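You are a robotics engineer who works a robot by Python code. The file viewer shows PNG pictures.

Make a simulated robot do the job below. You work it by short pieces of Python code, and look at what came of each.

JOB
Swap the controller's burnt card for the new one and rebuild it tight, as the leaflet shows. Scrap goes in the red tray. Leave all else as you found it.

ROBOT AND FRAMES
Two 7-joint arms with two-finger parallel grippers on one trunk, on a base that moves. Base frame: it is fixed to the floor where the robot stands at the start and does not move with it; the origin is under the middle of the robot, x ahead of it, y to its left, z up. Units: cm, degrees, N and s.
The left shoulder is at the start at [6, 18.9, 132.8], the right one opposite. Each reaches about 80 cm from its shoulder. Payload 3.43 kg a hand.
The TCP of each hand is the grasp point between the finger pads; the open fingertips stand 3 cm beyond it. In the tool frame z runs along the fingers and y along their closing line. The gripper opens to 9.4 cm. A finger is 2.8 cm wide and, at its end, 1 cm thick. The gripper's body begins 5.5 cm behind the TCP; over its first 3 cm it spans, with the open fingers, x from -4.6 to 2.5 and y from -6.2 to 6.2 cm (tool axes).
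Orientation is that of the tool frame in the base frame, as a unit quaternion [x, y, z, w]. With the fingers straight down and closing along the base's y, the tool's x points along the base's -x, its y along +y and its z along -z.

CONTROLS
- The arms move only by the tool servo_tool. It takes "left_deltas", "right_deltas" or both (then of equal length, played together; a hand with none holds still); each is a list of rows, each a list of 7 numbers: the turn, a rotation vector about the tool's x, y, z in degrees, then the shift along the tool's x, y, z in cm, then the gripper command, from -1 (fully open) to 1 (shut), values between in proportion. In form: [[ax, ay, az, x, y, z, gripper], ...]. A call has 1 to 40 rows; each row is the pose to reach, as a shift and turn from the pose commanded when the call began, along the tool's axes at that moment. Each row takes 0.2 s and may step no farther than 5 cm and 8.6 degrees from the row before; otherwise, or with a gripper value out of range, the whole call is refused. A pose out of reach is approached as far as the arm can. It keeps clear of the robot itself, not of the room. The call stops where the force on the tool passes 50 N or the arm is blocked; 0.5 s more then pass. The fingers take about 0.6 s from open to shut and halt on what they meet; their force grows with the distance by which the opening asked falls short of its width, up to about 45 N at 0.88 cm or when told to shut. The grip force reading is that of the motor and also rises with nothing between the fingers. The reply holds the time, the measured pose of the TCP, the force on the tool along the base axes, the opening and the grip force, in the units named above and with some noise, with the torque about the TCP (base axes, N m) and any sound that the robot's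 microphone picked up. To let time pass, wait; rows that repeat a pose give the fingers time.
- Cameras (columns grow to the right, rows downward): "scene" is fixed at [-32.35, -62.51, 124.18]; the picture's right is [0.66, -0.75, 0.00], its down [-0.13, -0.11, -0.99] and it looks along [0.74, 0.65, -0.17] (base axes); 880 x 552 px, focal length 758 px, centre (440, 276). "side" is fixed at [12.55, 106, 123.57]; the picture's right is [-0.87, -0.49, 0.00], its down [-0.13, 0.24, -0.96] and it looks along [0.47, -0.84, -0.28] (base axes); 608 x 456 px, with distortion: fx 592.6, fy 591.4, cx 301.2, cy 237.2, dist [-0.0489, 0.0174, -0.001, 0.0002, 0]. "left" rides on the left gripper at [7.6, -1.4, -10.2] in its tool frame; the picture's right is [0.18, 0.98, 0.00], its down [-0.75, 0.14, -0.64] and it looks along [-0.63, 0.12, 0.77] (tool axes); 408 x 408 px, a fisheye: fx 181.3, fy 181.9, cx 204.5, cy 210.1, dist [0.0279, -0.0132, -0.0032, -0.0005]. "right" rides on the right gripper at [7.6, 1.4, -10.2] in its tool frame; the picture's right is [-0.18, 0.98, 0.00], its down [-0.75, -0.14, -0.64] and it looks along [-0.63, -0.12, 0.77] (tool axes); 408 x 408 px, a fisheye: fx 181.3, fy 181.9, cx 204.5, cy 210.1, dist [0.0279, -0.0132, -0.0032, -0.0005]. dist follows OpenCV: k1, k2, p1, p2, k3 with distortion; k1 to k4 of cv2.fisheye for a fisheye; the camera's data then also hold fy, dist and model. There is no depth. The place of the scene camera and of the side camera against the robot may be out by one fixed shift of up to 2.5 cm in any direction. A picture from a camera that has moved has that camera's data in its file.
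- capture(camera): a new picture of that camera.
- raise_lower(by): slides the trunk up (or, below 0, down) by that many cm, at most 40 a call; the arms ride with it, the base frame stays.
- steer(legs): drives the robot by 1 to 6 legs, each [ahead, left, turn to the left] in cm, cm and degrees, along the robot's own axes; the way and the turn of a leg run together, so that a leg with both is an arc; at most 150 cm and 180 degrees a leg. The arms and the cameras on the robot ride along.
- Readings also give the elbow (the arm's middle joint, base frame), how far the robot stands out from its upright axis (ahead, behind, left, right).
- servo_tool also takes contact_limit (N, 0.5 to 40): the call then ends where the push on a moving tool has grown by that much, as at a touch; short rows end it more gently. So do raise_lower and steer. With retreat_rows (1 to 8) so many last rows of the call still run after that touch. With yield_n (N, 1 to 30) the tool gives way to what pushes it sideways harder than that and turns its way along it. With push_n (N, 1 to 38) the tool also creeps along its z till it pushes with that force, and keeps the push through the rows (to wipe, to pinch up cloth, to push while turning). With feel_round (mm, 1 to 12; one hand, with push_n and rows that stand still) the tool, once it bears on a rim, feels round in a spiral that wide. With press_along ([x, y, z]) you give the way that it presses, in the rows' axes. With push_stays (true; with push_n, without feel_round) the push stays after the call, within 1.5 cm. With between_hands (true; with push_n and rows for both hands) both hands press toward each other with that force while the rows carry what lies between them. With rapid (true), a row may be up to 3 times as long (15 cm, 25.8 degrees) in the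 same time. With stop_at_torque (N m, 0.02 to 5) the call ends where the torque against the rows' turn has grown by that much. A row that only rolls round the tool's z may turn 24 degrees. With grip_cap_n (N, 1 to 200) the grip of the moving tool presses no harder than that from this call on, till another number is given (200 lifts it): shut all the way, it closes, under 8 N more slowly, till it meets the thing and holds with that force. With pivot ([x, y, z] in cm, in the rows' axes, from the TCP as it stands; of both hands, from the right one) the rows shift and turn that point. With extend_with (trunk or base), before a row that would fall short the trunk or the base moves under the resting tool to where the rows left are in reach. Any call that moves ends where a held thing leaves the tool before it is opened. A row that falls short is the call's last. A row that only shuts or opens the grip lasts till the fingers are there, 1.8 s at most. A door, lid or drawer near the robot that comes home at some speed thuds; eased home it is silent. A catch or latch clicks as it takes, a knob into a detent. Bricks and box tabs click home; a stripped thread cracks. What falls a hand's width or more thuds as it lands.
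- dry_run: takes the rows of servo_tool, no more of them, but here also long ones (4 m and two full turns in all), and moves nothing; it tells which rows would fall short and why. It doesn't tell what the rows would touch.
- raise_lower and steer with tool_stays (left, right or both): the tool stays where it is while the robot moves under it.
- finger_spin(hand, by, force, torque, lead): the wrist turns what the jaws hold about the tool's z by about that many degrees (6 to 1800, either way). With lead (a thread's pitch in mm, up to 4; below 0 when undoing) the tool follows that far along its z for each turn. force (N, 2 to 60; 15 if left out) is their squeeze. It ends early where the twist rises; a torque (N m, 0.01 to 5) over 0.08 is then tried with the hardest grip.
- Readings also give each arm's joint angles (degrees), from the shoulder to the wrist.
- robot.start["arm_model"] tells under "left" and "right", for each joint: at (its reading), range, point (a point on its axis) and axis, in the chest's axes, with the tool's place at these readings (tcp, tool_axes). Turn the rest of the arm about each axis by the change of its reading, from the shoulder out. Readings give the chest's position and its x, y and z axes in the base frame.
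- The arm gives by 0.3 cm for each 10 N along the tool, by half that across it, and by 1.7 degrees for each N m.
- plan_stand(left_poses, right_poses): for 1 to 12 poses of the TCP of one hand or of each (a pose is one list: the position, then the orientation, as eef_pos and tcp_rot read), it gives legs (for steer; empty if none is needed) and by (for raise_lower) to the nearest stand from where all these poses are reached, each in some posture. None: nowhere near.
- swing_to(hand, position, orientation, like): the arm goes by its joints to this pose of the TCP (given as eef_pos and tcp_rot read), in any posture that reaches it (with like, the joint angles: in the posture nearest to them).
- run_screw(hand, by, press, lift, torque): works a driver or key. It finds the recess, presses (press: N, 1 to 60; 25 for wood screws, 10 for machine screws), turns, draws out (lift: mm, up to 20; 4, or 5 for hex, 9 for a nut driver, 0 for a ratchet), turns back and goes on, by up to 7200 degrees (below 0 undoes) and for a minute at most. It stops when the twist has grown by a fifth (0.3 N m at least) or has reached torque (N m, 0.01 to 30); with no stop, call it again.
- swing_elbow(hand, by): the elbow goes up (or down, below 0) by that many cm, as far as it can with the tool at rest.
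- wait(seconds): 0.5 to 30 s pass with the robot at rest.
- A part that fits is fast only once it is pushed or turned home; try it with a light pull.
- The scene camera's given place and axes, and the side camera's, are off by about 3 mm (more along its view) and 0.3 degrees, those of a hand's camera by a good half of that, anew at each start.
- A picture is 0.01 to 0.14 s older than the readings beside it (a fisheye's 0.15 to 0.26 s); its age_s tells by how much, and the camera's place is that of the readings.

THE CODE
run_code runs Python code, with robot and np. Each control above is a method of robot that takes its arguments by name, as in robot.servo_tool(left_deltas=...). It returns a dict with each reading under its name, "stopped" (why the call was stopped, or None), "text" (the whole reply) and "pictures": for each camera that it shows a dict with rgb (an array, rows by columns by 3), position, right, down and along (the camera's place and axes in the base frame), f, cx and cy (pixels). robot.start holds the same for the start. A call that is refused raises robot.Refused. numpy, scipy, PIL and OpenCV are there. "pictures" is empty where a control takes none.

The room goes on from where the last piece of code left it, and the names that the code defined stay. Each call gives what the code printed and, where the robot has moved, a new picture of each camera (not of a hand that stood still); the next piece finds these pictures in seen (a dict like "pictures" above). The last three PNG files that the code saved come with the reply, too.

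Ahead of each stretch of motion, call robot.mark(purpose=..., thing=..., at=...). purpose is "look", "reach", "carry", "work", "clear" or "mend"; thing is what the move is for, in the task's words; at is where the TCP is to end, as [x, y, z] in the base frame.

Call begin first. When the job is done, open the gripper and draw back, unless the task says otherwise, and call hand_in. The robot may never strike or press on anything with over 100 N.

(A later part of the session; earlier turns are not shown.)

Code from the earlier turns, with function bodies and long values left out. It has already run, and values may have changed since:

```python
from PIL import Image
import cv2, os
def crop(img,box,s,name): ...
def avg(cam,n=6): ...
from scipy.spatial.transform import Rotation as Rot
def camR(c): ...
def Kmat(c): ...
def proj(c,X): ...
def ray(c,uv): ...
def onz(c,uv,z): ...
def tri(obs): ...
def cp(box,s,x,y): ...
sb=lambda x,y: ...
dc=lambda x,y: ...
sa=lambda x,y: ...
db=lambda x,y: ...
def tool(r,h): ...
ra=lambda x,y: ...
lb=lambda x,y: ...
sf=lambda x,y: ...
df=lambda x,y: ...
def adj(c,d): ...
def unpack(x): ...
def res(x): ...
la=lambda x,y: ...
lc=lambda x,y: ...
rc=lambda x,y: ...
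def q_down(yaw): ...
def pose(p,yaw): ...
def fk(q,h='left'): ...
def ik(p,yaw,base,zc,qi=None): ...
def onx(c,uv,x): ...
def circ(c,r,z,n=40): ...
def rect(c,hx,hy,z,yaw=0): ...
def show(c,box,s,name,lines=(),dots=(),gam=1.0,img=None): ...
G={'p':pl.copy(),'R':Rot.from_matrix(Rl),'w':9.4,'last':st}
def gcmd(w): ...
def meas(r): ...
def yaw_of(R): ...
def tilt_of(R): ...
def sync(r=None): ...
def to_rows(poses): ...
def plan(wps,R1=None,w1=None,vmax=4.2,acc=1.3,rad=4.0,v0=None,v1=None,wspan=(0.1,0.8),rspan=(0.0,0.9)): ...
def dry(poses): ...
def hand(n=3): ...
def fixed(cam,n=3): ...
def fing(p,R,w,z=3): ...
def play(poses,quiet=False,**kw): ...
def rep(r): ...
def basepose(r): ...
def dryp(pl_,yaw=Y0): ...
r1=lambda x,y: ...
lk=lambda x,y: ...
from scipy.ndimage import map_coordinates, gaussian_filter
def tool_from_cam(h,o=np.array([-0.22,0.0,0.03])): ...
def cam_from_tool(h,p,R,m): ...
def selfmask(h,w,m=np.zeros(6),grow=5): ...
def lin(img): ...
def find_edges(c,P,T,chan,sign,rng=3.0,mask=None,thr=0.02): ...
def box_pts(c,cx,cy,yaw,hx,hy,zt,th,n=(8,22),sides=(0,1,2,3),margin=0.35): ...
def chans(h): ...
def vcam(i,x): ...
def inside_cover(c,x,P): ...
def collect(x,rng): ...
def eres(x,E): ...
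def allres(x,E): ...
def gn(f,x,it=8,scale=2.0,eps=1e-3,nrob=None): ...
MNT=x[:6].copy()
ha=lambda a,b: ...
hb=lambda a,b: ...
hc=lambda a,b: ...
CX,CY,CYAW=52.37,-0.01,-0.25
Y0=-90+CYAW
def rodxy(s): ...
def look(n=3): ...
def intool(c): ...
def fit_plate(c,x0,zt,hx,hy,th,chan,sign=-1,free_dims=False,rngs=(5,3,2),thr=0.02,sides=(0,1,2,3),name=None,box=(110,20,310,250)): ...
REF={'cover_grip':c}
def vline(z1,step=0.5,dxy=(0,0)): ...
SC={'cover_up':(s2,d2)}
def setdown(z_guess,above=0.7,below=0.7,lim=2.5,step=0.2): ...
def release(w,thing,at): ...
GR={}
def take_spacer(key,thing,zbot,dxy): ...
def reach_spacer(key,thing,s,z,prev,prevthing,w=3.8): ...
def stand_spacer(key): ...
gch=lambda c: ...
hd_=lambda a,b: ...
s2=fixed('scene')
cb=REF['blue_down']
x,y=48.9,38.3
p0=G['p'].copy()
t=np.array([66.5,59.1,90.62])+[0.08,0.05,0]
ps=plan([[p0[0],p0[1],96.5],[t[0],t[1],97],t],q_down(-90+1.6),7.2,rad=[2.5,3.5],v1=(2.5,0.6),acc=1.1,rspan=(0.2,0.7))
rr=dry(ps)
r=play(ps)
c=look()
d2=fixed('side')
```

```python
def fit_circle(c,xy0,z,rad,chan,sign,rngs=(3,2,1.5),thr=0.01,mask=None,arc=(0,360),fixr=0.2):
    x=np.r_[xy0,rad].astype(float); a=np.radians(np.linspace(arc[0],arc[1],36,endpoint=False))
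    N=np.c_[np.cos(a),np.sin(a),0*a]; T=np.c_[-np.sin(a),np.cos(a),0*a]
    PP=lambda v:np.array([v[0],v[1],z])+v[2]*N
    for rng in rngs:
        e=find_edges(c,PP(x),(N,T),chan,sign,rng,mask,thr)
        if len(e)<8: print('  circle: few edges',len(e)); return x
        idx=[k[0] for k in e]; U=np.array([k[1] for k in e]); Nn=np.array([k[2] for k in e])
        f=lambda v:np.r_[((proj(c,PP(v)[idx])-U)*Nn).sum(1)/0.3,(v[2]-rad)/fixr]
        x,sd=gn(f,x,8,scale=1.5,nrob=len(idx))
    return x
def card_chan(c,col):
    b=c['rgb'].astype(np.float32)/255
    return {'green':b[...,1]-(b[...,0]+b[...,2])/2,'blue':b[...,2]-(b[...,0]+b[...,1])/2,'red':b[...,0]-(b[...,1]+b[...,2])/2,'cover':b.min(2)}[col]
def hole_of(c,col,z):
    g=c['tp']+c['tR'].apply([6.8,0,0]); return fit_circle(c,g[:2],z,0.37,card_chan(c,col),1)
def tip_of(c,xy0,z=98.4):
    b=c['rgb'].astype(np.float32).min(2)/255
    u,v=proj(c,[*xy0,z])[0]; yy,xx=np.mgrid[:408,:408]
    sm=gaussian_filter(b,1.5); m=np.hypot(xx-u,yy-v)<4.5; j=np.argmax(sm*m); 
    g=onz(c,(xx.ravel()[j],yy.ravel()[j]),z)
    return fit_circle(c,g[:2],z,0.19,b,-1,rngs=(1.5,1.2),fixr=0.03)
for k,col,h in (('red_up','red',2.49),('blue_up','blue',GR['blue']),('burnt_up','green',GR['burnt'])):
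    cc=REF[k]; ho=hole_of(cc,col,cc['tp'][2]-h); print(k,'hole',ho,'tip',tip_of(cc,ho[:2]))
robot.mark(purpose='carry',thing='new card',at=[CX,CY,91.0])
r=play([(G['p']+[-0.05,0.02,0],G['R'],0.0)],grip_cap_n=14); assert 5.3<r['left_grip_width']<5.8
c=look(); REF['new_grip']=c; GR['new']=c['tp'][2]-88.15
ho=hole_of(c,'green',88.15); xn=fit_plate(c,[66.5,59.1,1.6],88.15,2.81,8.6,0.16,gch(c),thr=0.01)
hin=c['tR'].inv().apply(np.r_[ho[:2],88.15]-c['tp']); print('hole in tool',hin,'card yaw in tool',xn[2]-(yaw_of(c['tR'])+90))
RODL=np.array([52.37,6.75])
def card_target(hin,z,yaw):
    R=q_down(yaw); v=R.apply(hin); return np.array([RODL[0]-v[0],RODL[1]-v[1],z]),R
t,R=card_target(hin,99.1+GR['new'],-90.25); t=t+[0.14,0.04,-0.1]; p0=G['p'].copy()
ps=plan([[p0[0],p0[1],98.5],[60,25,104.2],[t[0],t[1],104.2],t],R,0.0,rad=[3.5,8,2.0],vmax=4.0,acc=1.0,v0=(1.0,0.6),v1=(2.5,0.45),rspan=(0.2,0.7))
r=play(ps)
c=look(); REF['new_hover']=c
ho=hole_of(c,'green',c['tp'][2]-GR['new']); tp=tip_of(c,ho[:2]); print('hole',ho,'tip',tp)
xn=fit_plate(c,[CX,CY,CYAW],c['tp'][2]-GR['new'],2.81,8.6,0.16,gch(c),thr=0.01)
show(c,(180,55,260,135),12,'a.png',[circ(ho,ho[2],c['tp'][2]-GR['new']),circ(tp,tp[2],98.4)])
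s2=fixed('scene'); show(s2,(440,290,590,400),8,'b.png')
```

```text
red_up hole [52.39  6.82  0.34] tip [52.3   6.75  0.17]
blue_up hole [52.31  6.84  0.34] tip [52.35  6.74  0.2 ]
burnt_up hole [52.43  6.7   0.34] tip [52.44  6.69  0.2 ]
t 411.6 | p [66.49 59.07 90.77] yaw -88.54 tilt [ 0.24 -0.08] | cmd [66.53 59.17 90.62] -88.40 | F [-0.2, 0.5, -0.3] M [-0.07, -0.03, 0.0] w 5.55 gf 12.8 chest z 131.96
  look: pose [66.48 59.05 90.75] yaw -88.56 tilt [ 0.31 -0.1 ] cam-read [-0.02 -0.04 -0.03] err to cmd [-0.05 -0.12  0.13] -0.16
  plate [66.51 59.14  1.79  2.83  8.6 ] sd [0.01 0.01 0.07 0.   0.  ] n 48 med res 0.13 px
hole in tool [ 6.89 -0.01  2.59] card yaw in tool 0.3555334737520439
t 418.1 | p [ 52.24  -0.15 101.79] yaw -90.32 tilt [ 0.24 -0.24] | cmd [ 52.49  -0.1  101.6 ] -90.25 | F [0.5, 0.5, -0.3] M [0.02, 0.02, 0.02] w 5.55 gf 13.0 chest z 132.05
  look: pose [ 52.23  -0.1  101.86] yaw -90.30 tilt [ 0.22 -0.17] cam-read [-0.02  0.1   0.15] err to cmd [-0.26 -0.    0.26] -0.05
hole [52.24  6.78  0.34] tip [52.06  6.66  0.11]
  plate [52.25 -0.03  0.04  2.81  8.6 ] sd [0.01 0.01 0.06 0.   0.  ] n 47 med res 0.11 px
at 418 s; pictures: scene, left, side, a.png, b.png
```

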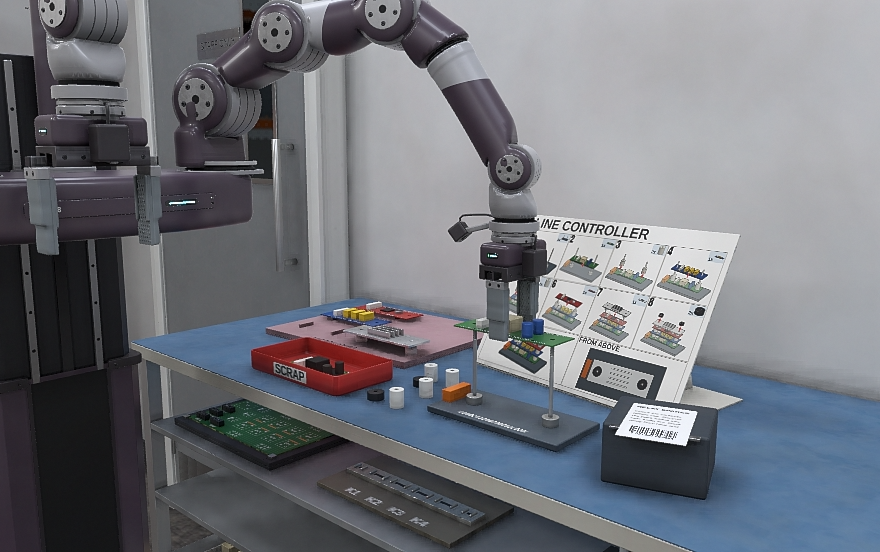

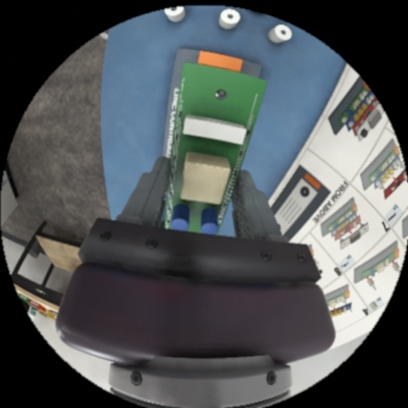

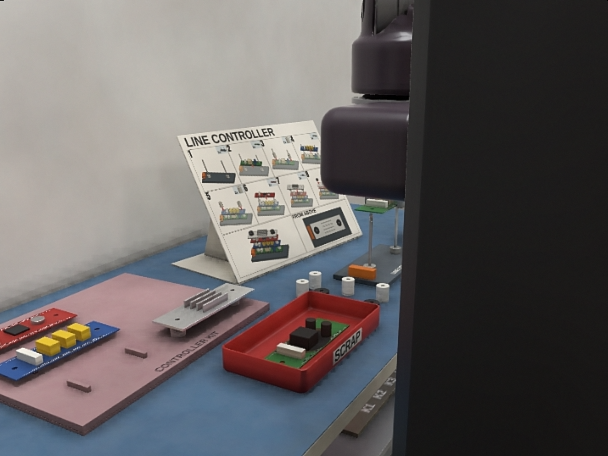

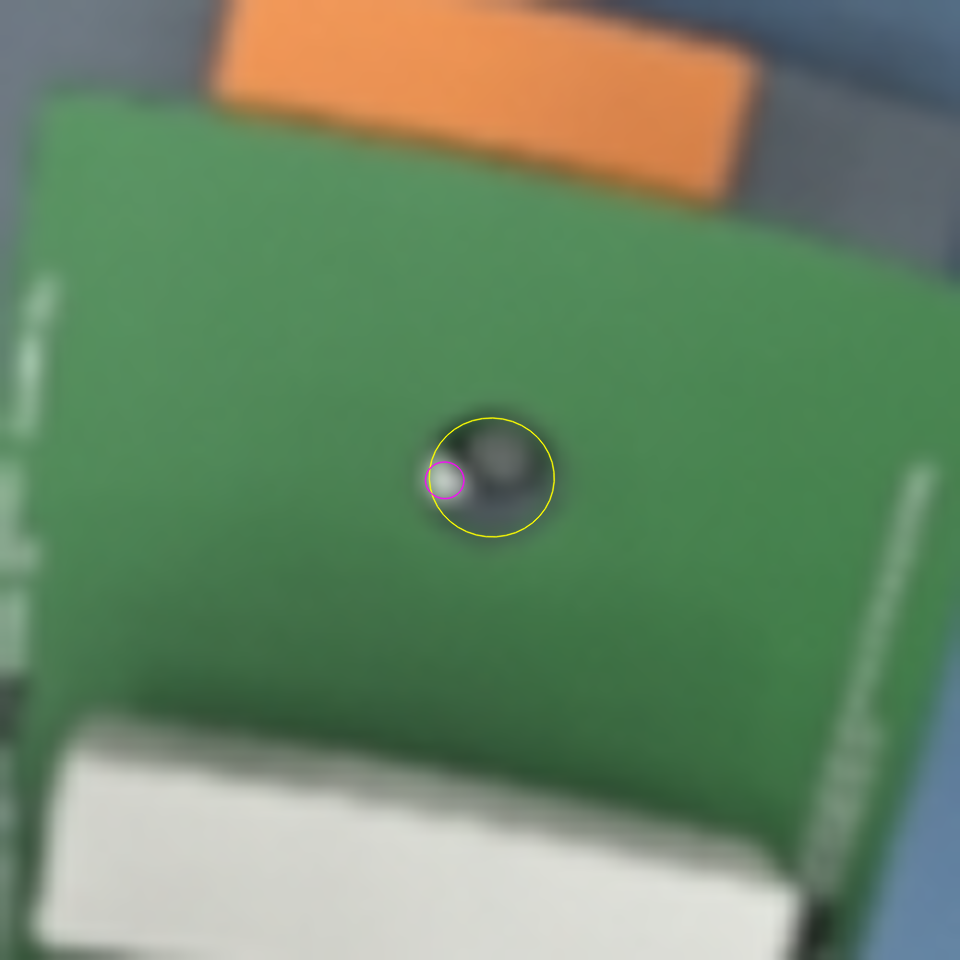

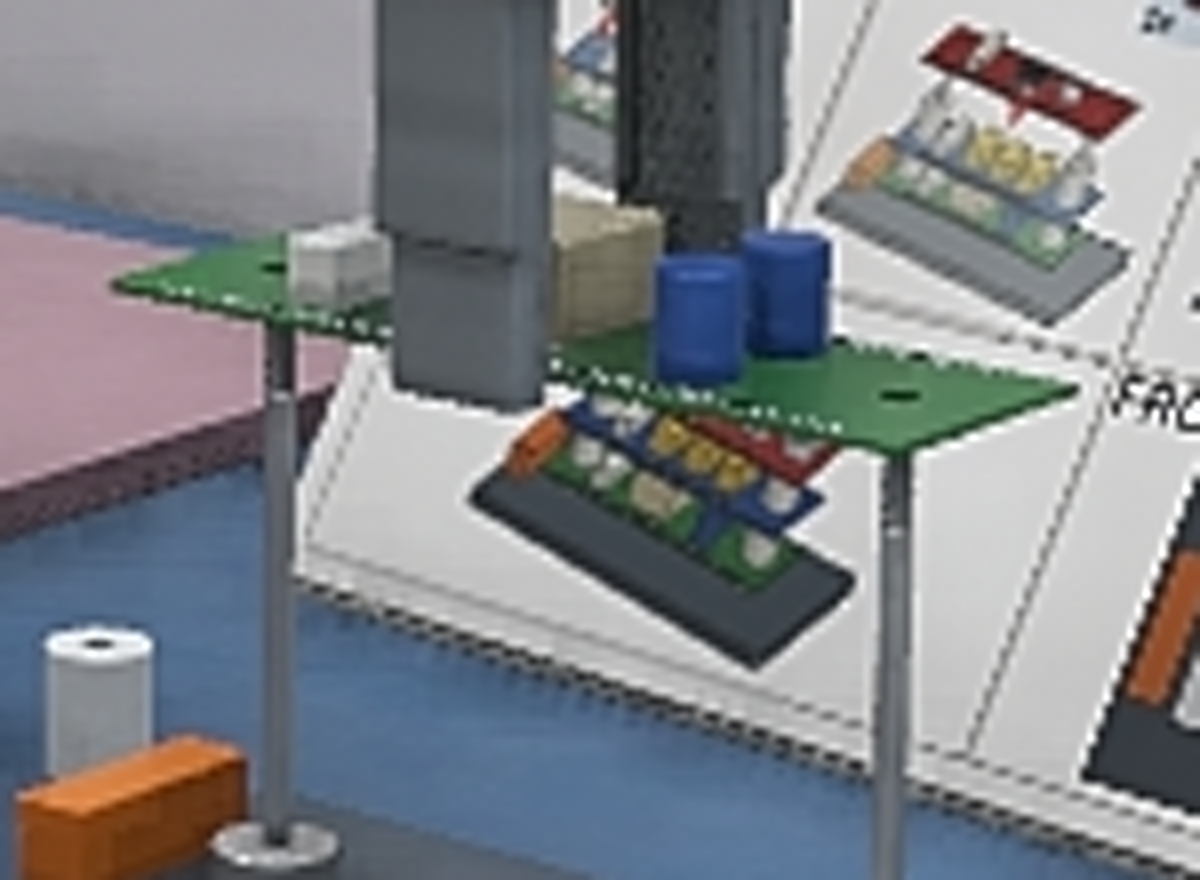

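```python
def orange(c,x0=(52.45,10.1,-0.2),name=None,sides=(0,1,3),dims=None):
    b=c['rgb'].astype(np.float32)/255; ch=b[...,0]-b[...,2]
    M=selfmask(c,c['w'],MNT); hx,hy=dims or OD; x=np.array([x0[0],x0[1],hx,hy],float)
    def PP(v):
        P,N,T=box_pts(c,v[0],v[1],x0[2],v[2],v[3],OZ,0.0,n=(12,12),sides=sides,margin=0.12)
        return P,N,T
    for rng in (4,2.5,1.5):
        P,N,T=PP(x); e=find_edges(c,P,(N,T),ch,-1,rng,M,0.06)
        idx=[k[0] for k in e]; U=np.array([k[1] for k in e]); Nn=np.array([k[2] for k in e])
        f=lambda v:np.r_[((proj(c,PP(v)[0][idx])-U)*Nn).sum(1)/0.3,(v[2]-hx)/0.1,(v[3]-hy)/(0.1 if 2 in sides else 0.001)]
        x,sd=gn(f,x,8,scale=1.5,nrob=len(idx))
    if name: show(c,(170,25,280,100),10,name,[rect(x[:2],x[2],x[3],OZ,x0[2])])
    return x
OZ=88.6; OD=(2.5,0.75)
for k in ('blue_open','red_open','burnt_hover','sUL_up'): print(k,orange(REF[k],sides=(0,1,2,3),name='a.png' if k=='red_open' else None))
tips={'burnt_hover':hd_(678,525),'blue_open':hd_(635,467),'red_open':hd_(602,419),'cover_grip':hd_(572,393),'blue_up':cp((150,20),8,567,611),'burnt_up':cp((150,20),8,561,602),'red_up':cp((150,20),8,552,611),'new_hover':cp((180,55),12,498,455)}
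for k,uv in tips.items():
    o=orange(REF[k],name='b.png' if k=='new_hover' else None); t_=onz(REF[k],uv,98.4)[:2]; print(k,o,'tip',t_,'tip-orange',t_-o[:2])
```

```text
blue_open [52.44 10.22  2.52  0.85]
red_open [52.38 10.22  2.54  0.84]
burnt_hover [52.39 10.21  2.5   0.85]
sUL_up [52.41 10.24  2.55  0.89]
burnt_hover [52.39 10.31  2.51  0.75] tip [52.36  6.79] tip-orange [-0.03 -3.52]
blue_open [52.44 10.32  2.53  0.75] tip [52.42  6.75] tip-orange [-0.03 -3.57]
red_open [52.38 10.31  2.54  0.75] tip [52.35  6.73] tip-orange [-0.03 -3.58]
cover_grip [52.33 10.3   2.53  0.75] tip [52.31  6.73] tip-orange [-0.02 -3.57]
blue_up [52.36 10.4   2.56  0.75] tip [52.35  6.75] tip-orange [-0.01 -3.65]
burnt_up [52.44 10.32  2.54  0.75] tip [52.44  6.69] tip-orange [-0.   -3.64]
red_up [52.31 10.36  2.53  0.75] tip [52.31  6.77] tip-orange [-0.   -3.59]
new_hover [52.36 10.52  2.53  0.75] tip [52.33  6.88] tip-orange [-0.03 -3.64]
at 418 s; pictures: a.png, b.png
```

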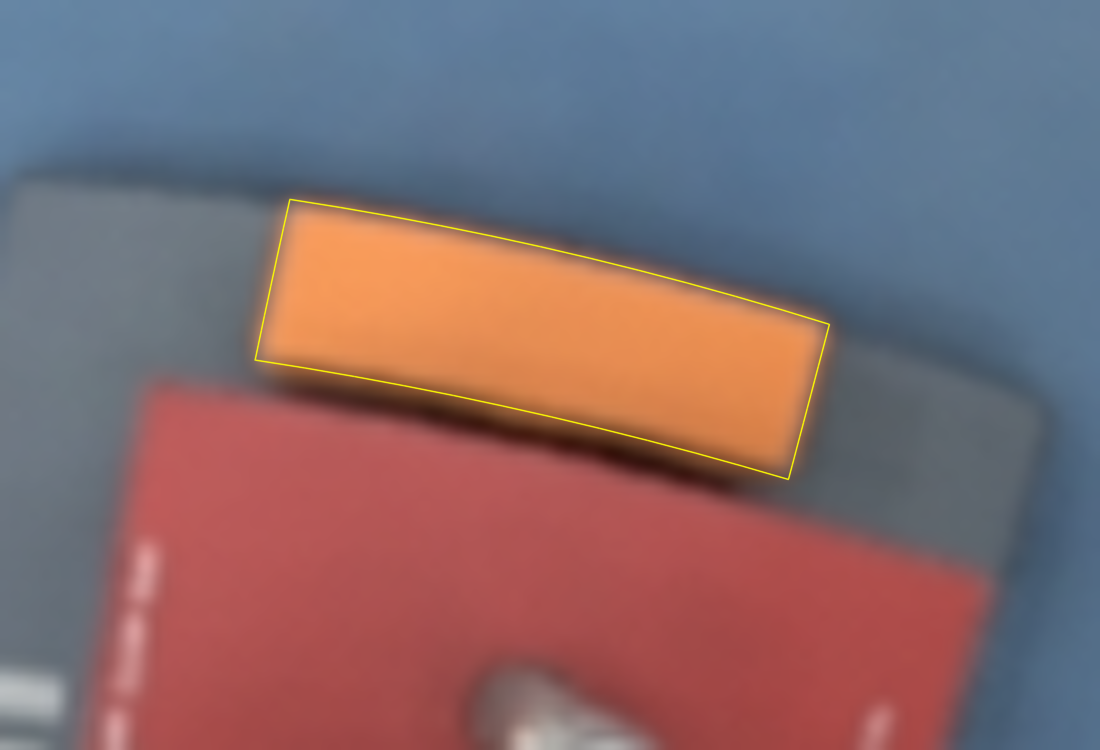

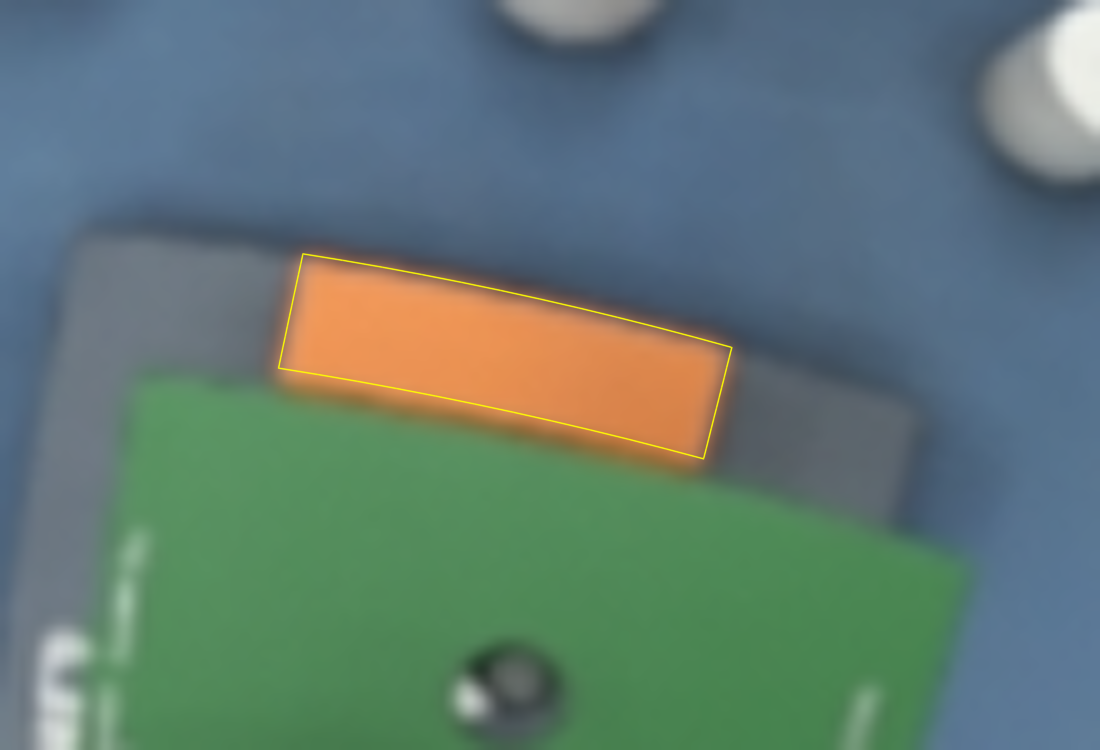

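```python
def card_err(col,h,name='a.png',hx=2.81,hy=8.6):
    c=look(); z=c['tp'][2]-h
    ho=hole_of(c,col,z); o=orange(c); tip=o[:2]+[-0.02,-3.62]
    xn=fit_plate(c,[ho[0],ho[1]-6.8,CYAW],z,hx,hy,0.16,card_chan(c,col),thr=0.01)
    e=tip-ho[:2]; print('  hole',ho,'tip',tip,'need',e,'card yaw %.2f'%xn[2],'card top %.2f'%z)
    show(c,(180,55,260,135),12,name,[circ(ho,ho[2],z),circ(tip,0.2,98.4)])
    return e,xn[2],c
def nudge(dxy,dz,dyaw=0,n=3,**kw):
    p0=G['p'].copy(); R0_=G['R']
    return play([(p0+np.array([dxy[0]*min(1,k/max(1,n-1)),dxy[1]*min(1,k/max(1,n-1)),dz*k/n]),Rot.from_euler('z',dyaw*k/n,degrees=True)*R0_,G['w']) for k in range(1,n+1)],**kw)
r=nudge((0.07,0.10),-0.4,-0.15)
e,yw,c=card_err('green',GR['new'])
```

```text
t 419.0 | p [ 52.39  -0.05 101.29] yaw -90.32 tilt [ 0.24 -0.08] | cmd [ 52.56   0.   101.2 ] -90.40 | F [0.0, 0.4, -0.8] M [0.02, 0.01, -0.01] w 5.55 gf 13.1 chest z 132.04
  look: pose [ 52.34  -0.02 101.34] yaw -90.26 tilt [ 0.22 -0.1 ] cam-read [-0.09  0.06  0.09] err to cmd [-0.22 -0.02  0.13] 0.14
  plate [52.37  0.05  0.13  2.82  8.6 ] sd [0.01 0.01 0.07 0.   0.  ] n 51 med res 0.18 px
  hole [52.36  6.88  0.35] tip [52.4   6.63] need [ 0.04 -0.24] card yaw 0.13 card top 98.73
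at 419 s; pictures: scene, left, side, a.png
```

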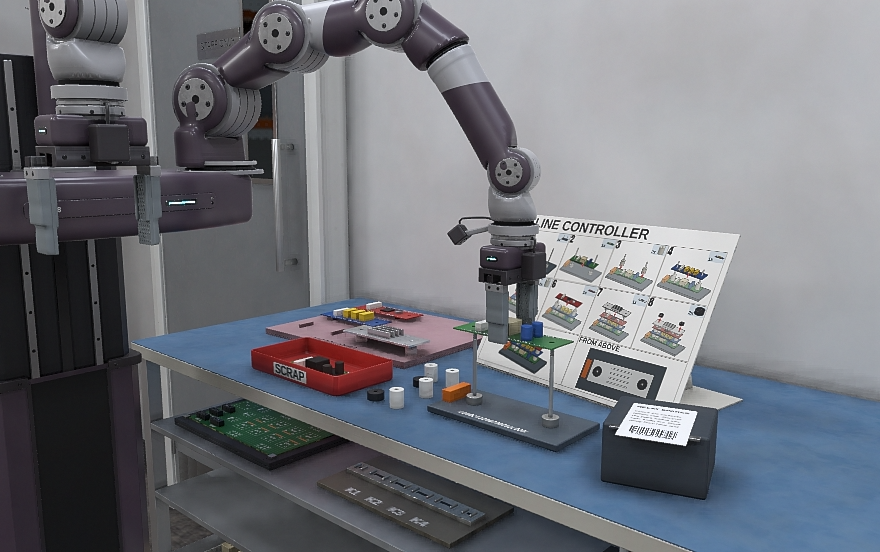

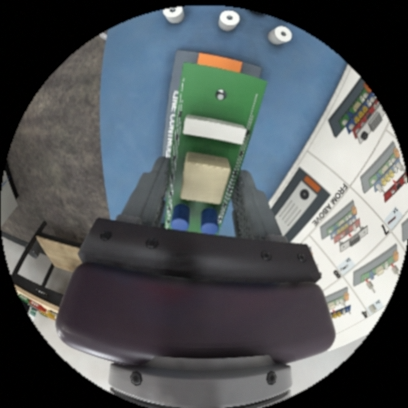

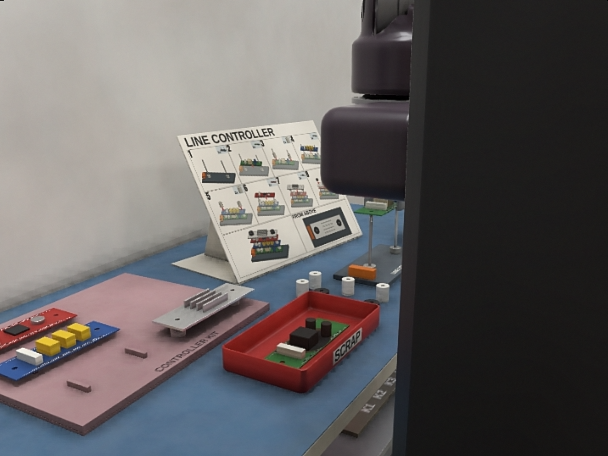

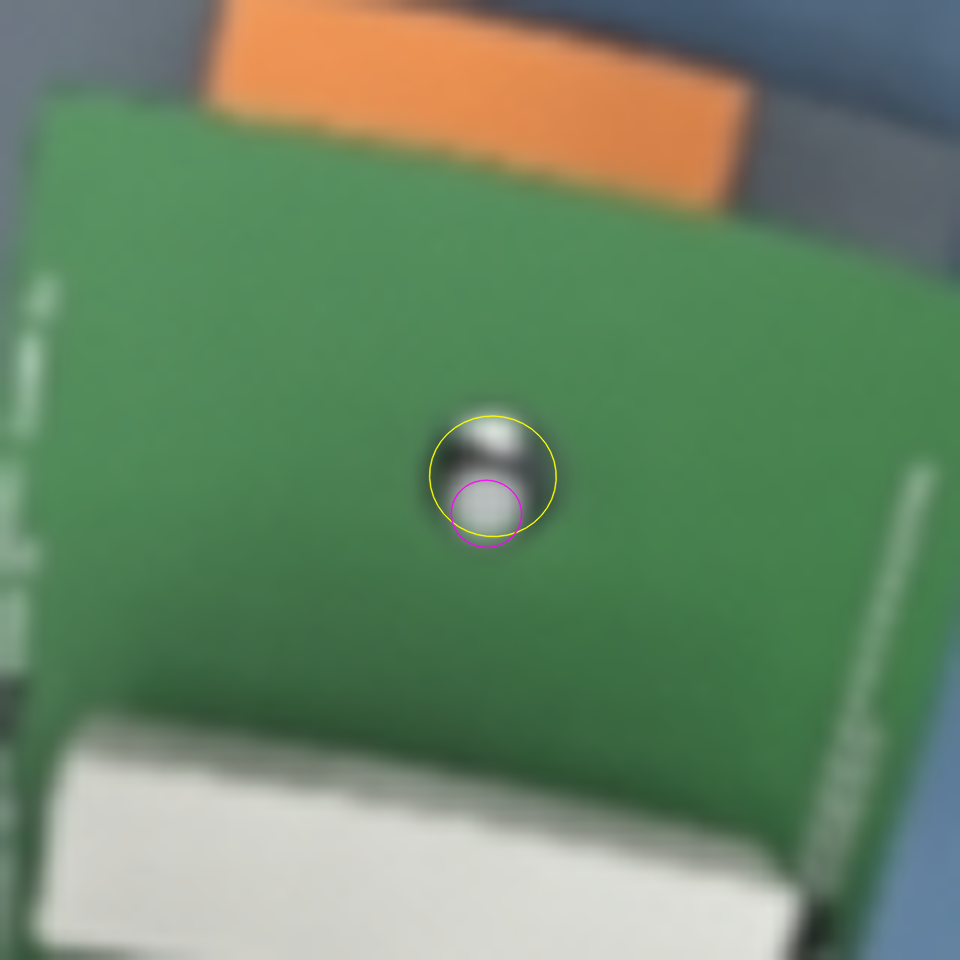

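```python
ims=[]
for i in range(4):
    p_=robot.capture(camera='left')['pictures']['left']; ims.append(p_['rgb'][75:115,200:240]); print(p_['position'],p_['age_s'])
Image.fromarray(cv2.resize(np.hstack(ims),None,fx=8,fy=8,interpolation=cv2.INTER_CUBIC)).save('b.png')
e,yw,c=card_err('green',GR['new'])
for k in ('new_hover','burnt_up','blue_up','red_up'): print(k,REF[k]['pc'],REF[k]['tp'],orange(REF[k])[:2])
```

```text
[ 50.67   7.64 111.59] 0.209
[ 50.67   7.64 111.59] 0.209
[ 50.67   7.64 111.59] 0.209
[ 50.67   7.64 111.59] 0.209
  look: pose [ 52.34  -0.02 101.34] yaw -90.26 tilt [ 0.22 -0.1 ] cam-read [-0.09  0.06  0.09] err to cmd [-0.22 -0.02  0.13] 0.14
  plate [52.37  0.05  0.13  2.82  8.6 ] sd [0.01 0.01 0.06 0.   0.  ] n 51 med res 0.18 px
  hole [52.36  6.87  0.35] tip [52.4   6.64] need [ 0.04 -0.24] card yaw 0.13 card top 98.73
new_hover [ 52.22  -0.05 101.94] [ 52.23  -0.1  101.86] [52.36 10.52]
burnt_up [ 52.37  -0.07 101.62] [ 52.39  -0.12 101.71] [52.44 10.32]
blue_up [ 52.29   0.03 101.54] [ 52.25  -0.01 101.51] [52.36 10.4 ]
red_up [ 52.44  -0.01 101.58] [ 52.36   0.04 101.57] [52.31 10.36]
at 419 s; pictures: b.png, a.png
```

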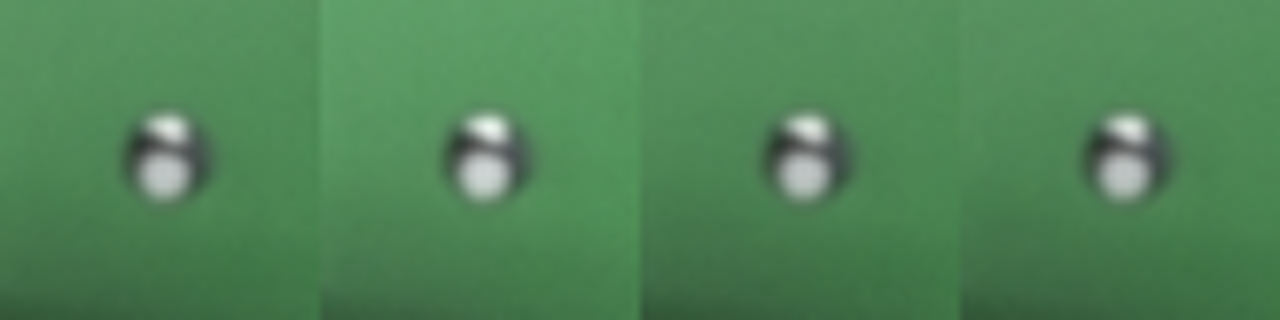

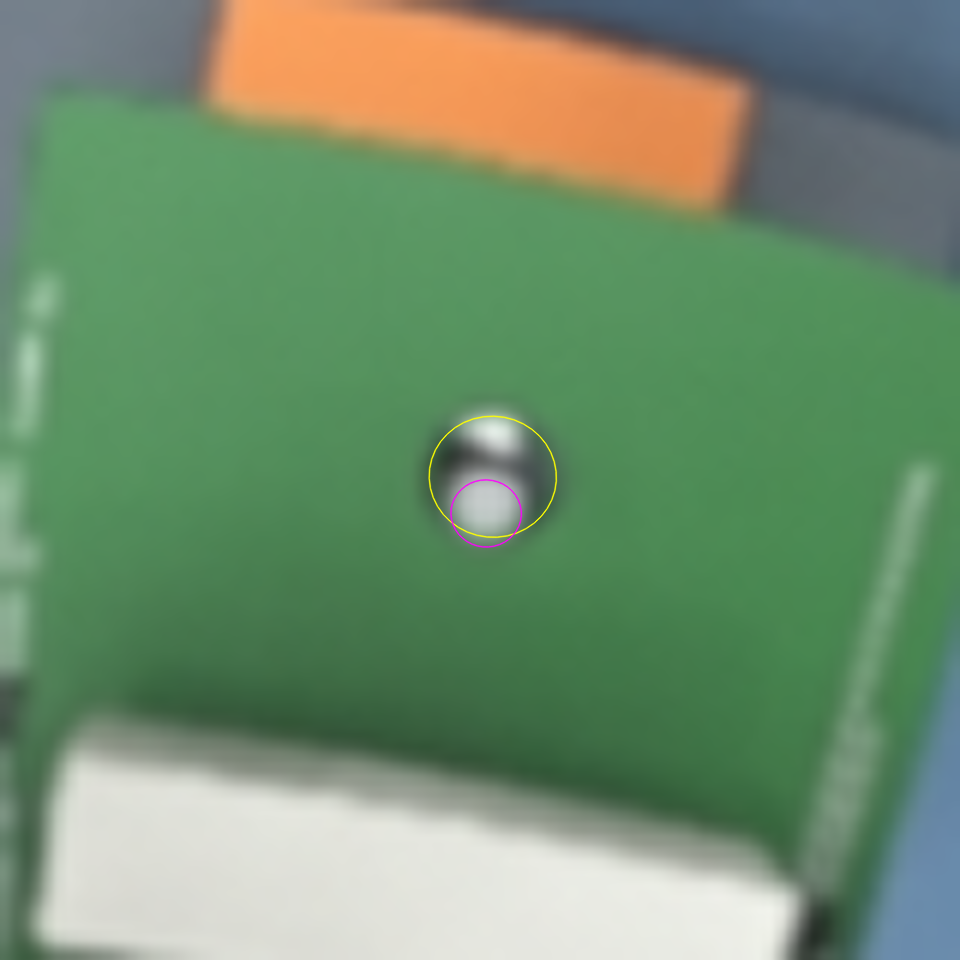

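```python
r=robot.wait(seconds=0.5); rep(r)
e,yw,c=card_err('green',GR['new'])
```

```text
t 419.5 | p [ 52.39  -0.04 101.31] yaw -90.32 tilt [ 0.24 -0.08] | cmd [ 52.56   0.   101.2 ] -90.40 | F [0.5, 0.1, -0.3] M [0.01, 0.0, -0.02] w 5.55 gf 13.4 chest z 132.04
  look: pose [ 52.35  -0.01 101.35] yaw -90.26 tilt [ 0.23 -0.12] cam-read [-0.09  0.06  0.09] err to cmd [-0.22 -0.01  0.15] 0.14
  plate [52.38  0.06  0.16  2.82  8.6 ] sd [0.01 0.01 0.07 0.   0.  ] n 51 med res 0.15 px
  hole [52.36  6.88  0.35] tip [52.36  6.74] need [-0.   -0.14] card yaw 0.16 card top 98.75
at 420 s; pictures: scene, side, a.png
```

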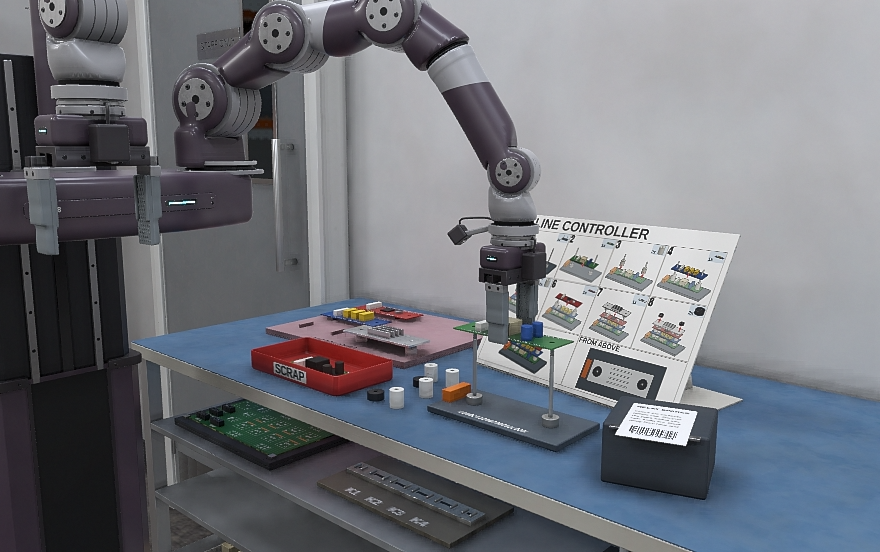

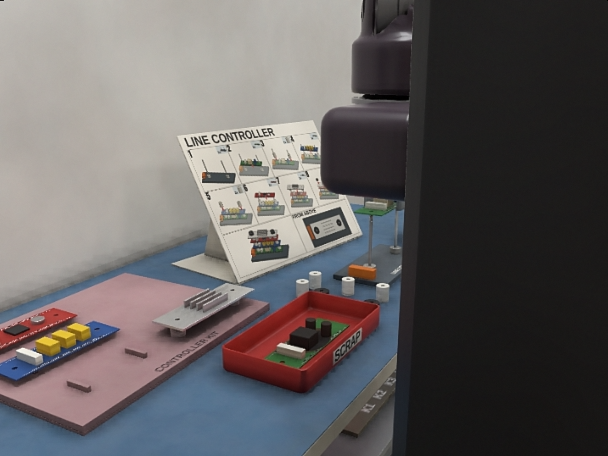

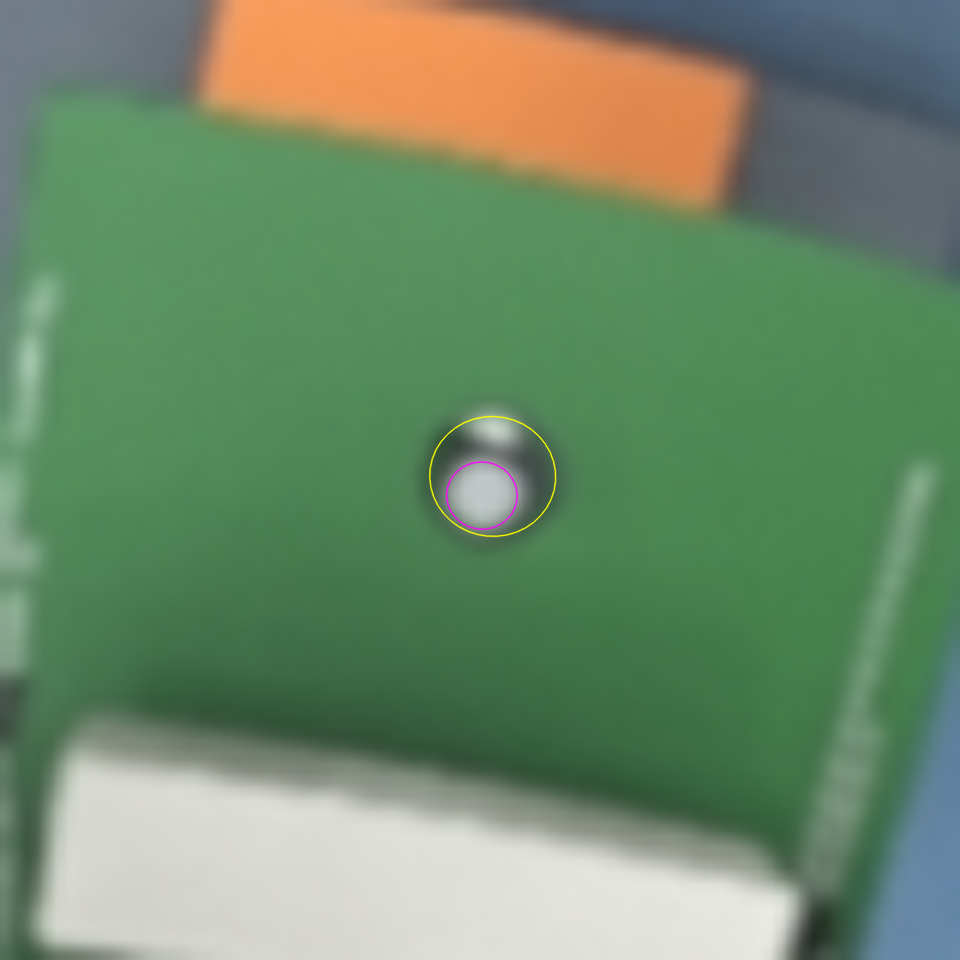

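```python
def insert(dxy,dyaw,z_seat,lim=5,slow=1.0,extra=0.5,pre=1):
    p0=G['p']+[dxy[0],dxy[1],0]; R=Rot.from_euler('z',dyaw,degrees=True)*G['R']; ps=[(p0.copy(),R,G['w'])]*pre; z=p0[2]
    while z>z_seat-extra:
        st_=0.15 if p0[2]-z<slow else (0.5 if z-z_seat>1.0 else 0.2); z-=st_
        ps.append((np.array([p0[0],p0[1],z]),R,G['w']))
    assert len(ps)<=40,len(ps)
    return play(ps,contact_limit=lim)
r=insert((-0.03,-0.12),-0.3,88.45+GR['new']-0.1)
c=look(); s2=fixed('scene'); print('card top now',c['tp'][2]-GR['new'])
show(s2,(420,300,600,440),7,'a.png',[rect([CX,CY],2.8,8.6,88.45,CYAW)]); show(c,(110,20,310,250),5,'b.png')
```

```text
t 426.4 | p [52.3  -0.18 91.07] yaw -90.65 tilt [-0.   -0.32] | cmd [52.53 -0.12 91.07] -90.70 | F [-0.7, 0.0, 0.4] M [0.03, -0.01, 0.02] w 5.55 gf 12.9 chest z 132.04
    ["stopped in row 31 (left hand): the force on the tool changed by as much as was asked; the commanded pose now lies on the row's line, as far along as the tool got"]
  look: pose [52.31 -0.12 91.04] yaw -90.70 tilt [ 0.09 -0.33] cam-read [ 0.02  0.11 -0.07] err to cmd [-0.22 -0.01 -0.03] 0.00
card top now 88.432083150116
at 426 s; pictures: scene, left, side, a.png, b.png
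```

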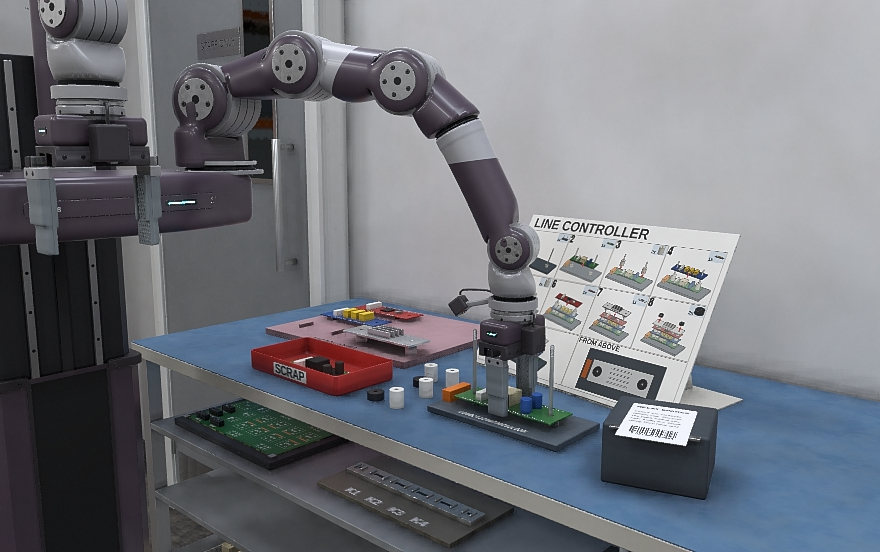

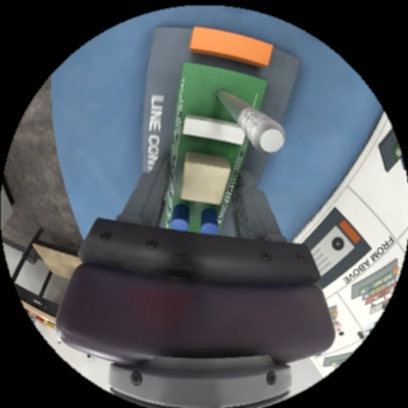

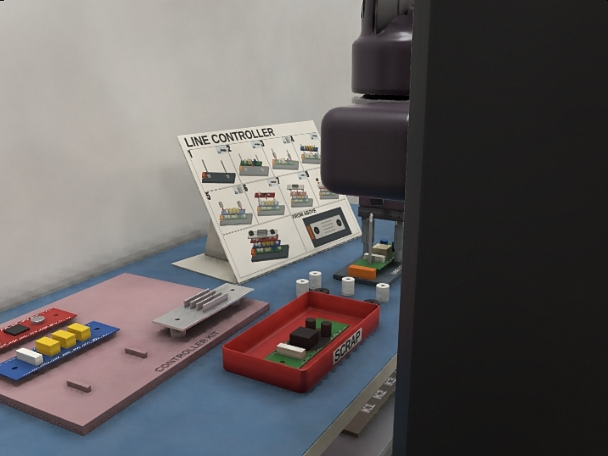

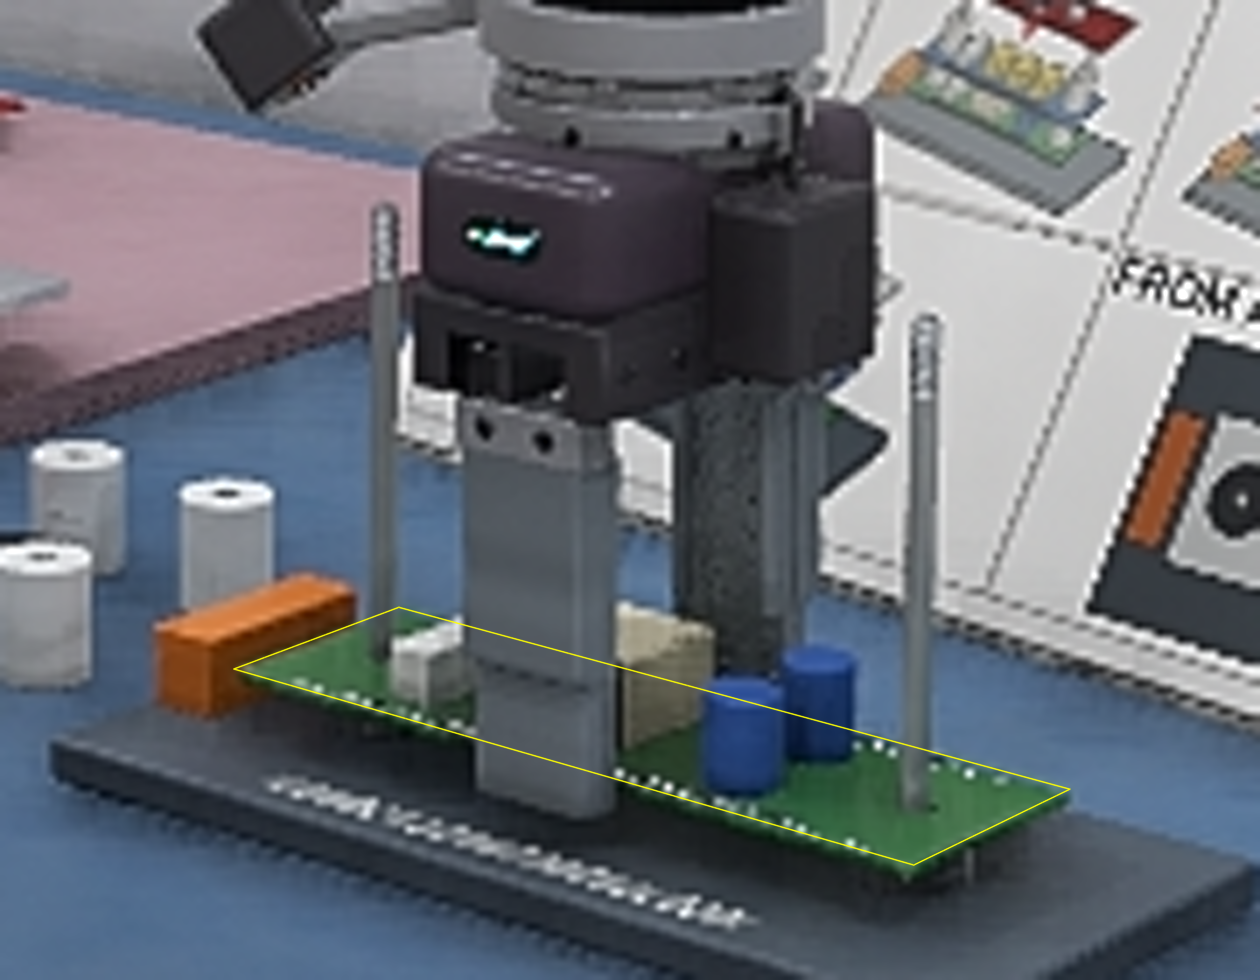

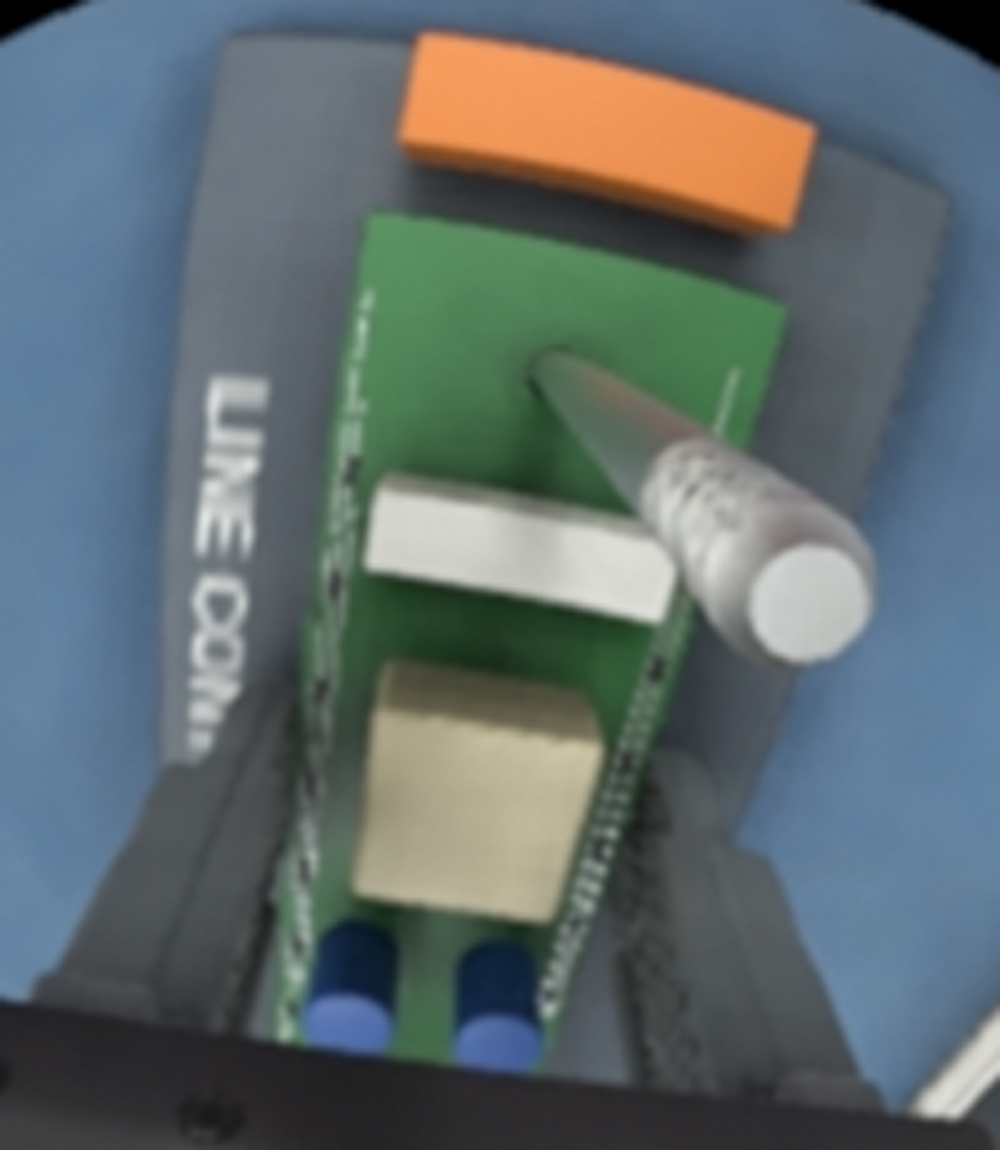

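```python
def hold(n=2): return [(G['p'].copy(),G['R'],G['w'])]*n
def settle(ps,n=2): return ps+[ps[-1]]*n
def bore(c,xy0,z):
    g=c['rgb'].astype(np.float32).mean(2)/255
    u,v=proj(c,[*xy0,z])[0]; yy,xx=np.mgrid[:408,:408]
    sm=gaussian_filter(g,2.0); m=np.hypot(xx-u,yy-v)<6; j=np.argmin(np.where(m,sm,9))
    q=onz(c,(xx.ravel()[j],yy.ravel()[j]),z)
    return fit_circle(c,q[:2],z,0.36,g,1,rngs=(2,1.5))
# spacer height and bench level, from the views at release
for k in ('sUL','sUR','sLL','sLR'):
    cc=REF[k+'_down']; cu=REF[k+'_up']
    b=bore(cc,cc['tp'][:2],88.7); zt=cu['tp'][2]-GR[k]+2.84; b2=bore(cu,cu['tp'][:2],zt)
    print(k,'bench',b,'hand',cc['tp'],'| lifted: in tool',cu['tR'].inv().apply(np.r_[b2[:2],zt]-cu['tp']),'world',b2[:2])
p0=G['p'].copy()
release(7.0,'new card',[p0[0],p0[1],103])
OFF=np.array([0.17,0.02,-0.08])
def go_pick(key,thing,xy,z,w,via_z=104.0,yaw=None):
    p0=G['p'].copy(); t=np.array([xy[0],xy[1],z])+[0.1,0.02,-0.05]
    robot.mark(purpose='reach',thing=thing,at=list(map(float,t)))
    ps=plan([[p0[0],p0[1],via_z],[t[0],t[1],via_z-0.5],t],q_down(Y0 if yaw is None else yaw),w,rad=[2.5,5],v1=(2.5,0.6),acc=1.1,wspan=(0.35,0.7))
    r=play(settle(ps,1)); c=look(); REF[key+'_pick']=c; return c
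c=go_pick('sLL','lower left spacer',(52.45,16.85),90.85,3.8)
b=bore(c,c['tp'][:2],88.7); print(b)
show(c,(140,100,280,240),8,'a.png',[circ(b,b[2],88.7),circ(b,1.1,88.7),circ(b,1.1,85.86)])
```

```text
sUL bench [58.95 21.56  0.32] hand [58.9  21.46 90.6 ] | lifted: in tool [ 0.12 -0.01  1.85] world [52.31  6.95]
sUR bench [58.95 16.73  0.32] hand [58.97 16.67 90.62] | lifted: in tool [0.01 0.   2.  ] world [52.37 -6.74]
sLL bench [52.43 16.8   0.32] hand [52.45 16.9  90.79] | lifted: in tool [-0.02 -0.01  2.18] world [52.36  6.93]
sLR bench [45.82 16.79  0.31] hand [45.82 16.88 90.9 ] | lifted: in tool [-0.03 -0.01  2.18] world [52.31 -6.67]
t 426.9 | p [52.4  -0.1  90.95] yaw -90.65 tilt [-0.   -0.32] | cmd [52.53 -0.12 91.07] -90.70 | F [0.7, 0.2, 0.1] M [-0.01, -0.03, 0.0] w 6.96 gf 0.0 chest z 132.04
t 431.0 | p [52.31 16.89 90.65] yaw -90.49 tilt [ 0.08 -0.08] | cmd [52.55 16.87 90.8 ] -90.25 | F [0.5, 0.9, -0.6] M [0.02, 0.02, -0.03] w 3.82 gf 0.0 chest z 131.72
  look: pose [52.33 16.9  90.64] yaw -90.43 tilt [ 0.09 -0.06] cam-read [ 0.04  0.02 -0.01] err to cmd [-0.22  0.03 -0.16] -0.18
[52.32 16.69  0.32]
at 431 s; pictures: scene, left, side, a.png
```

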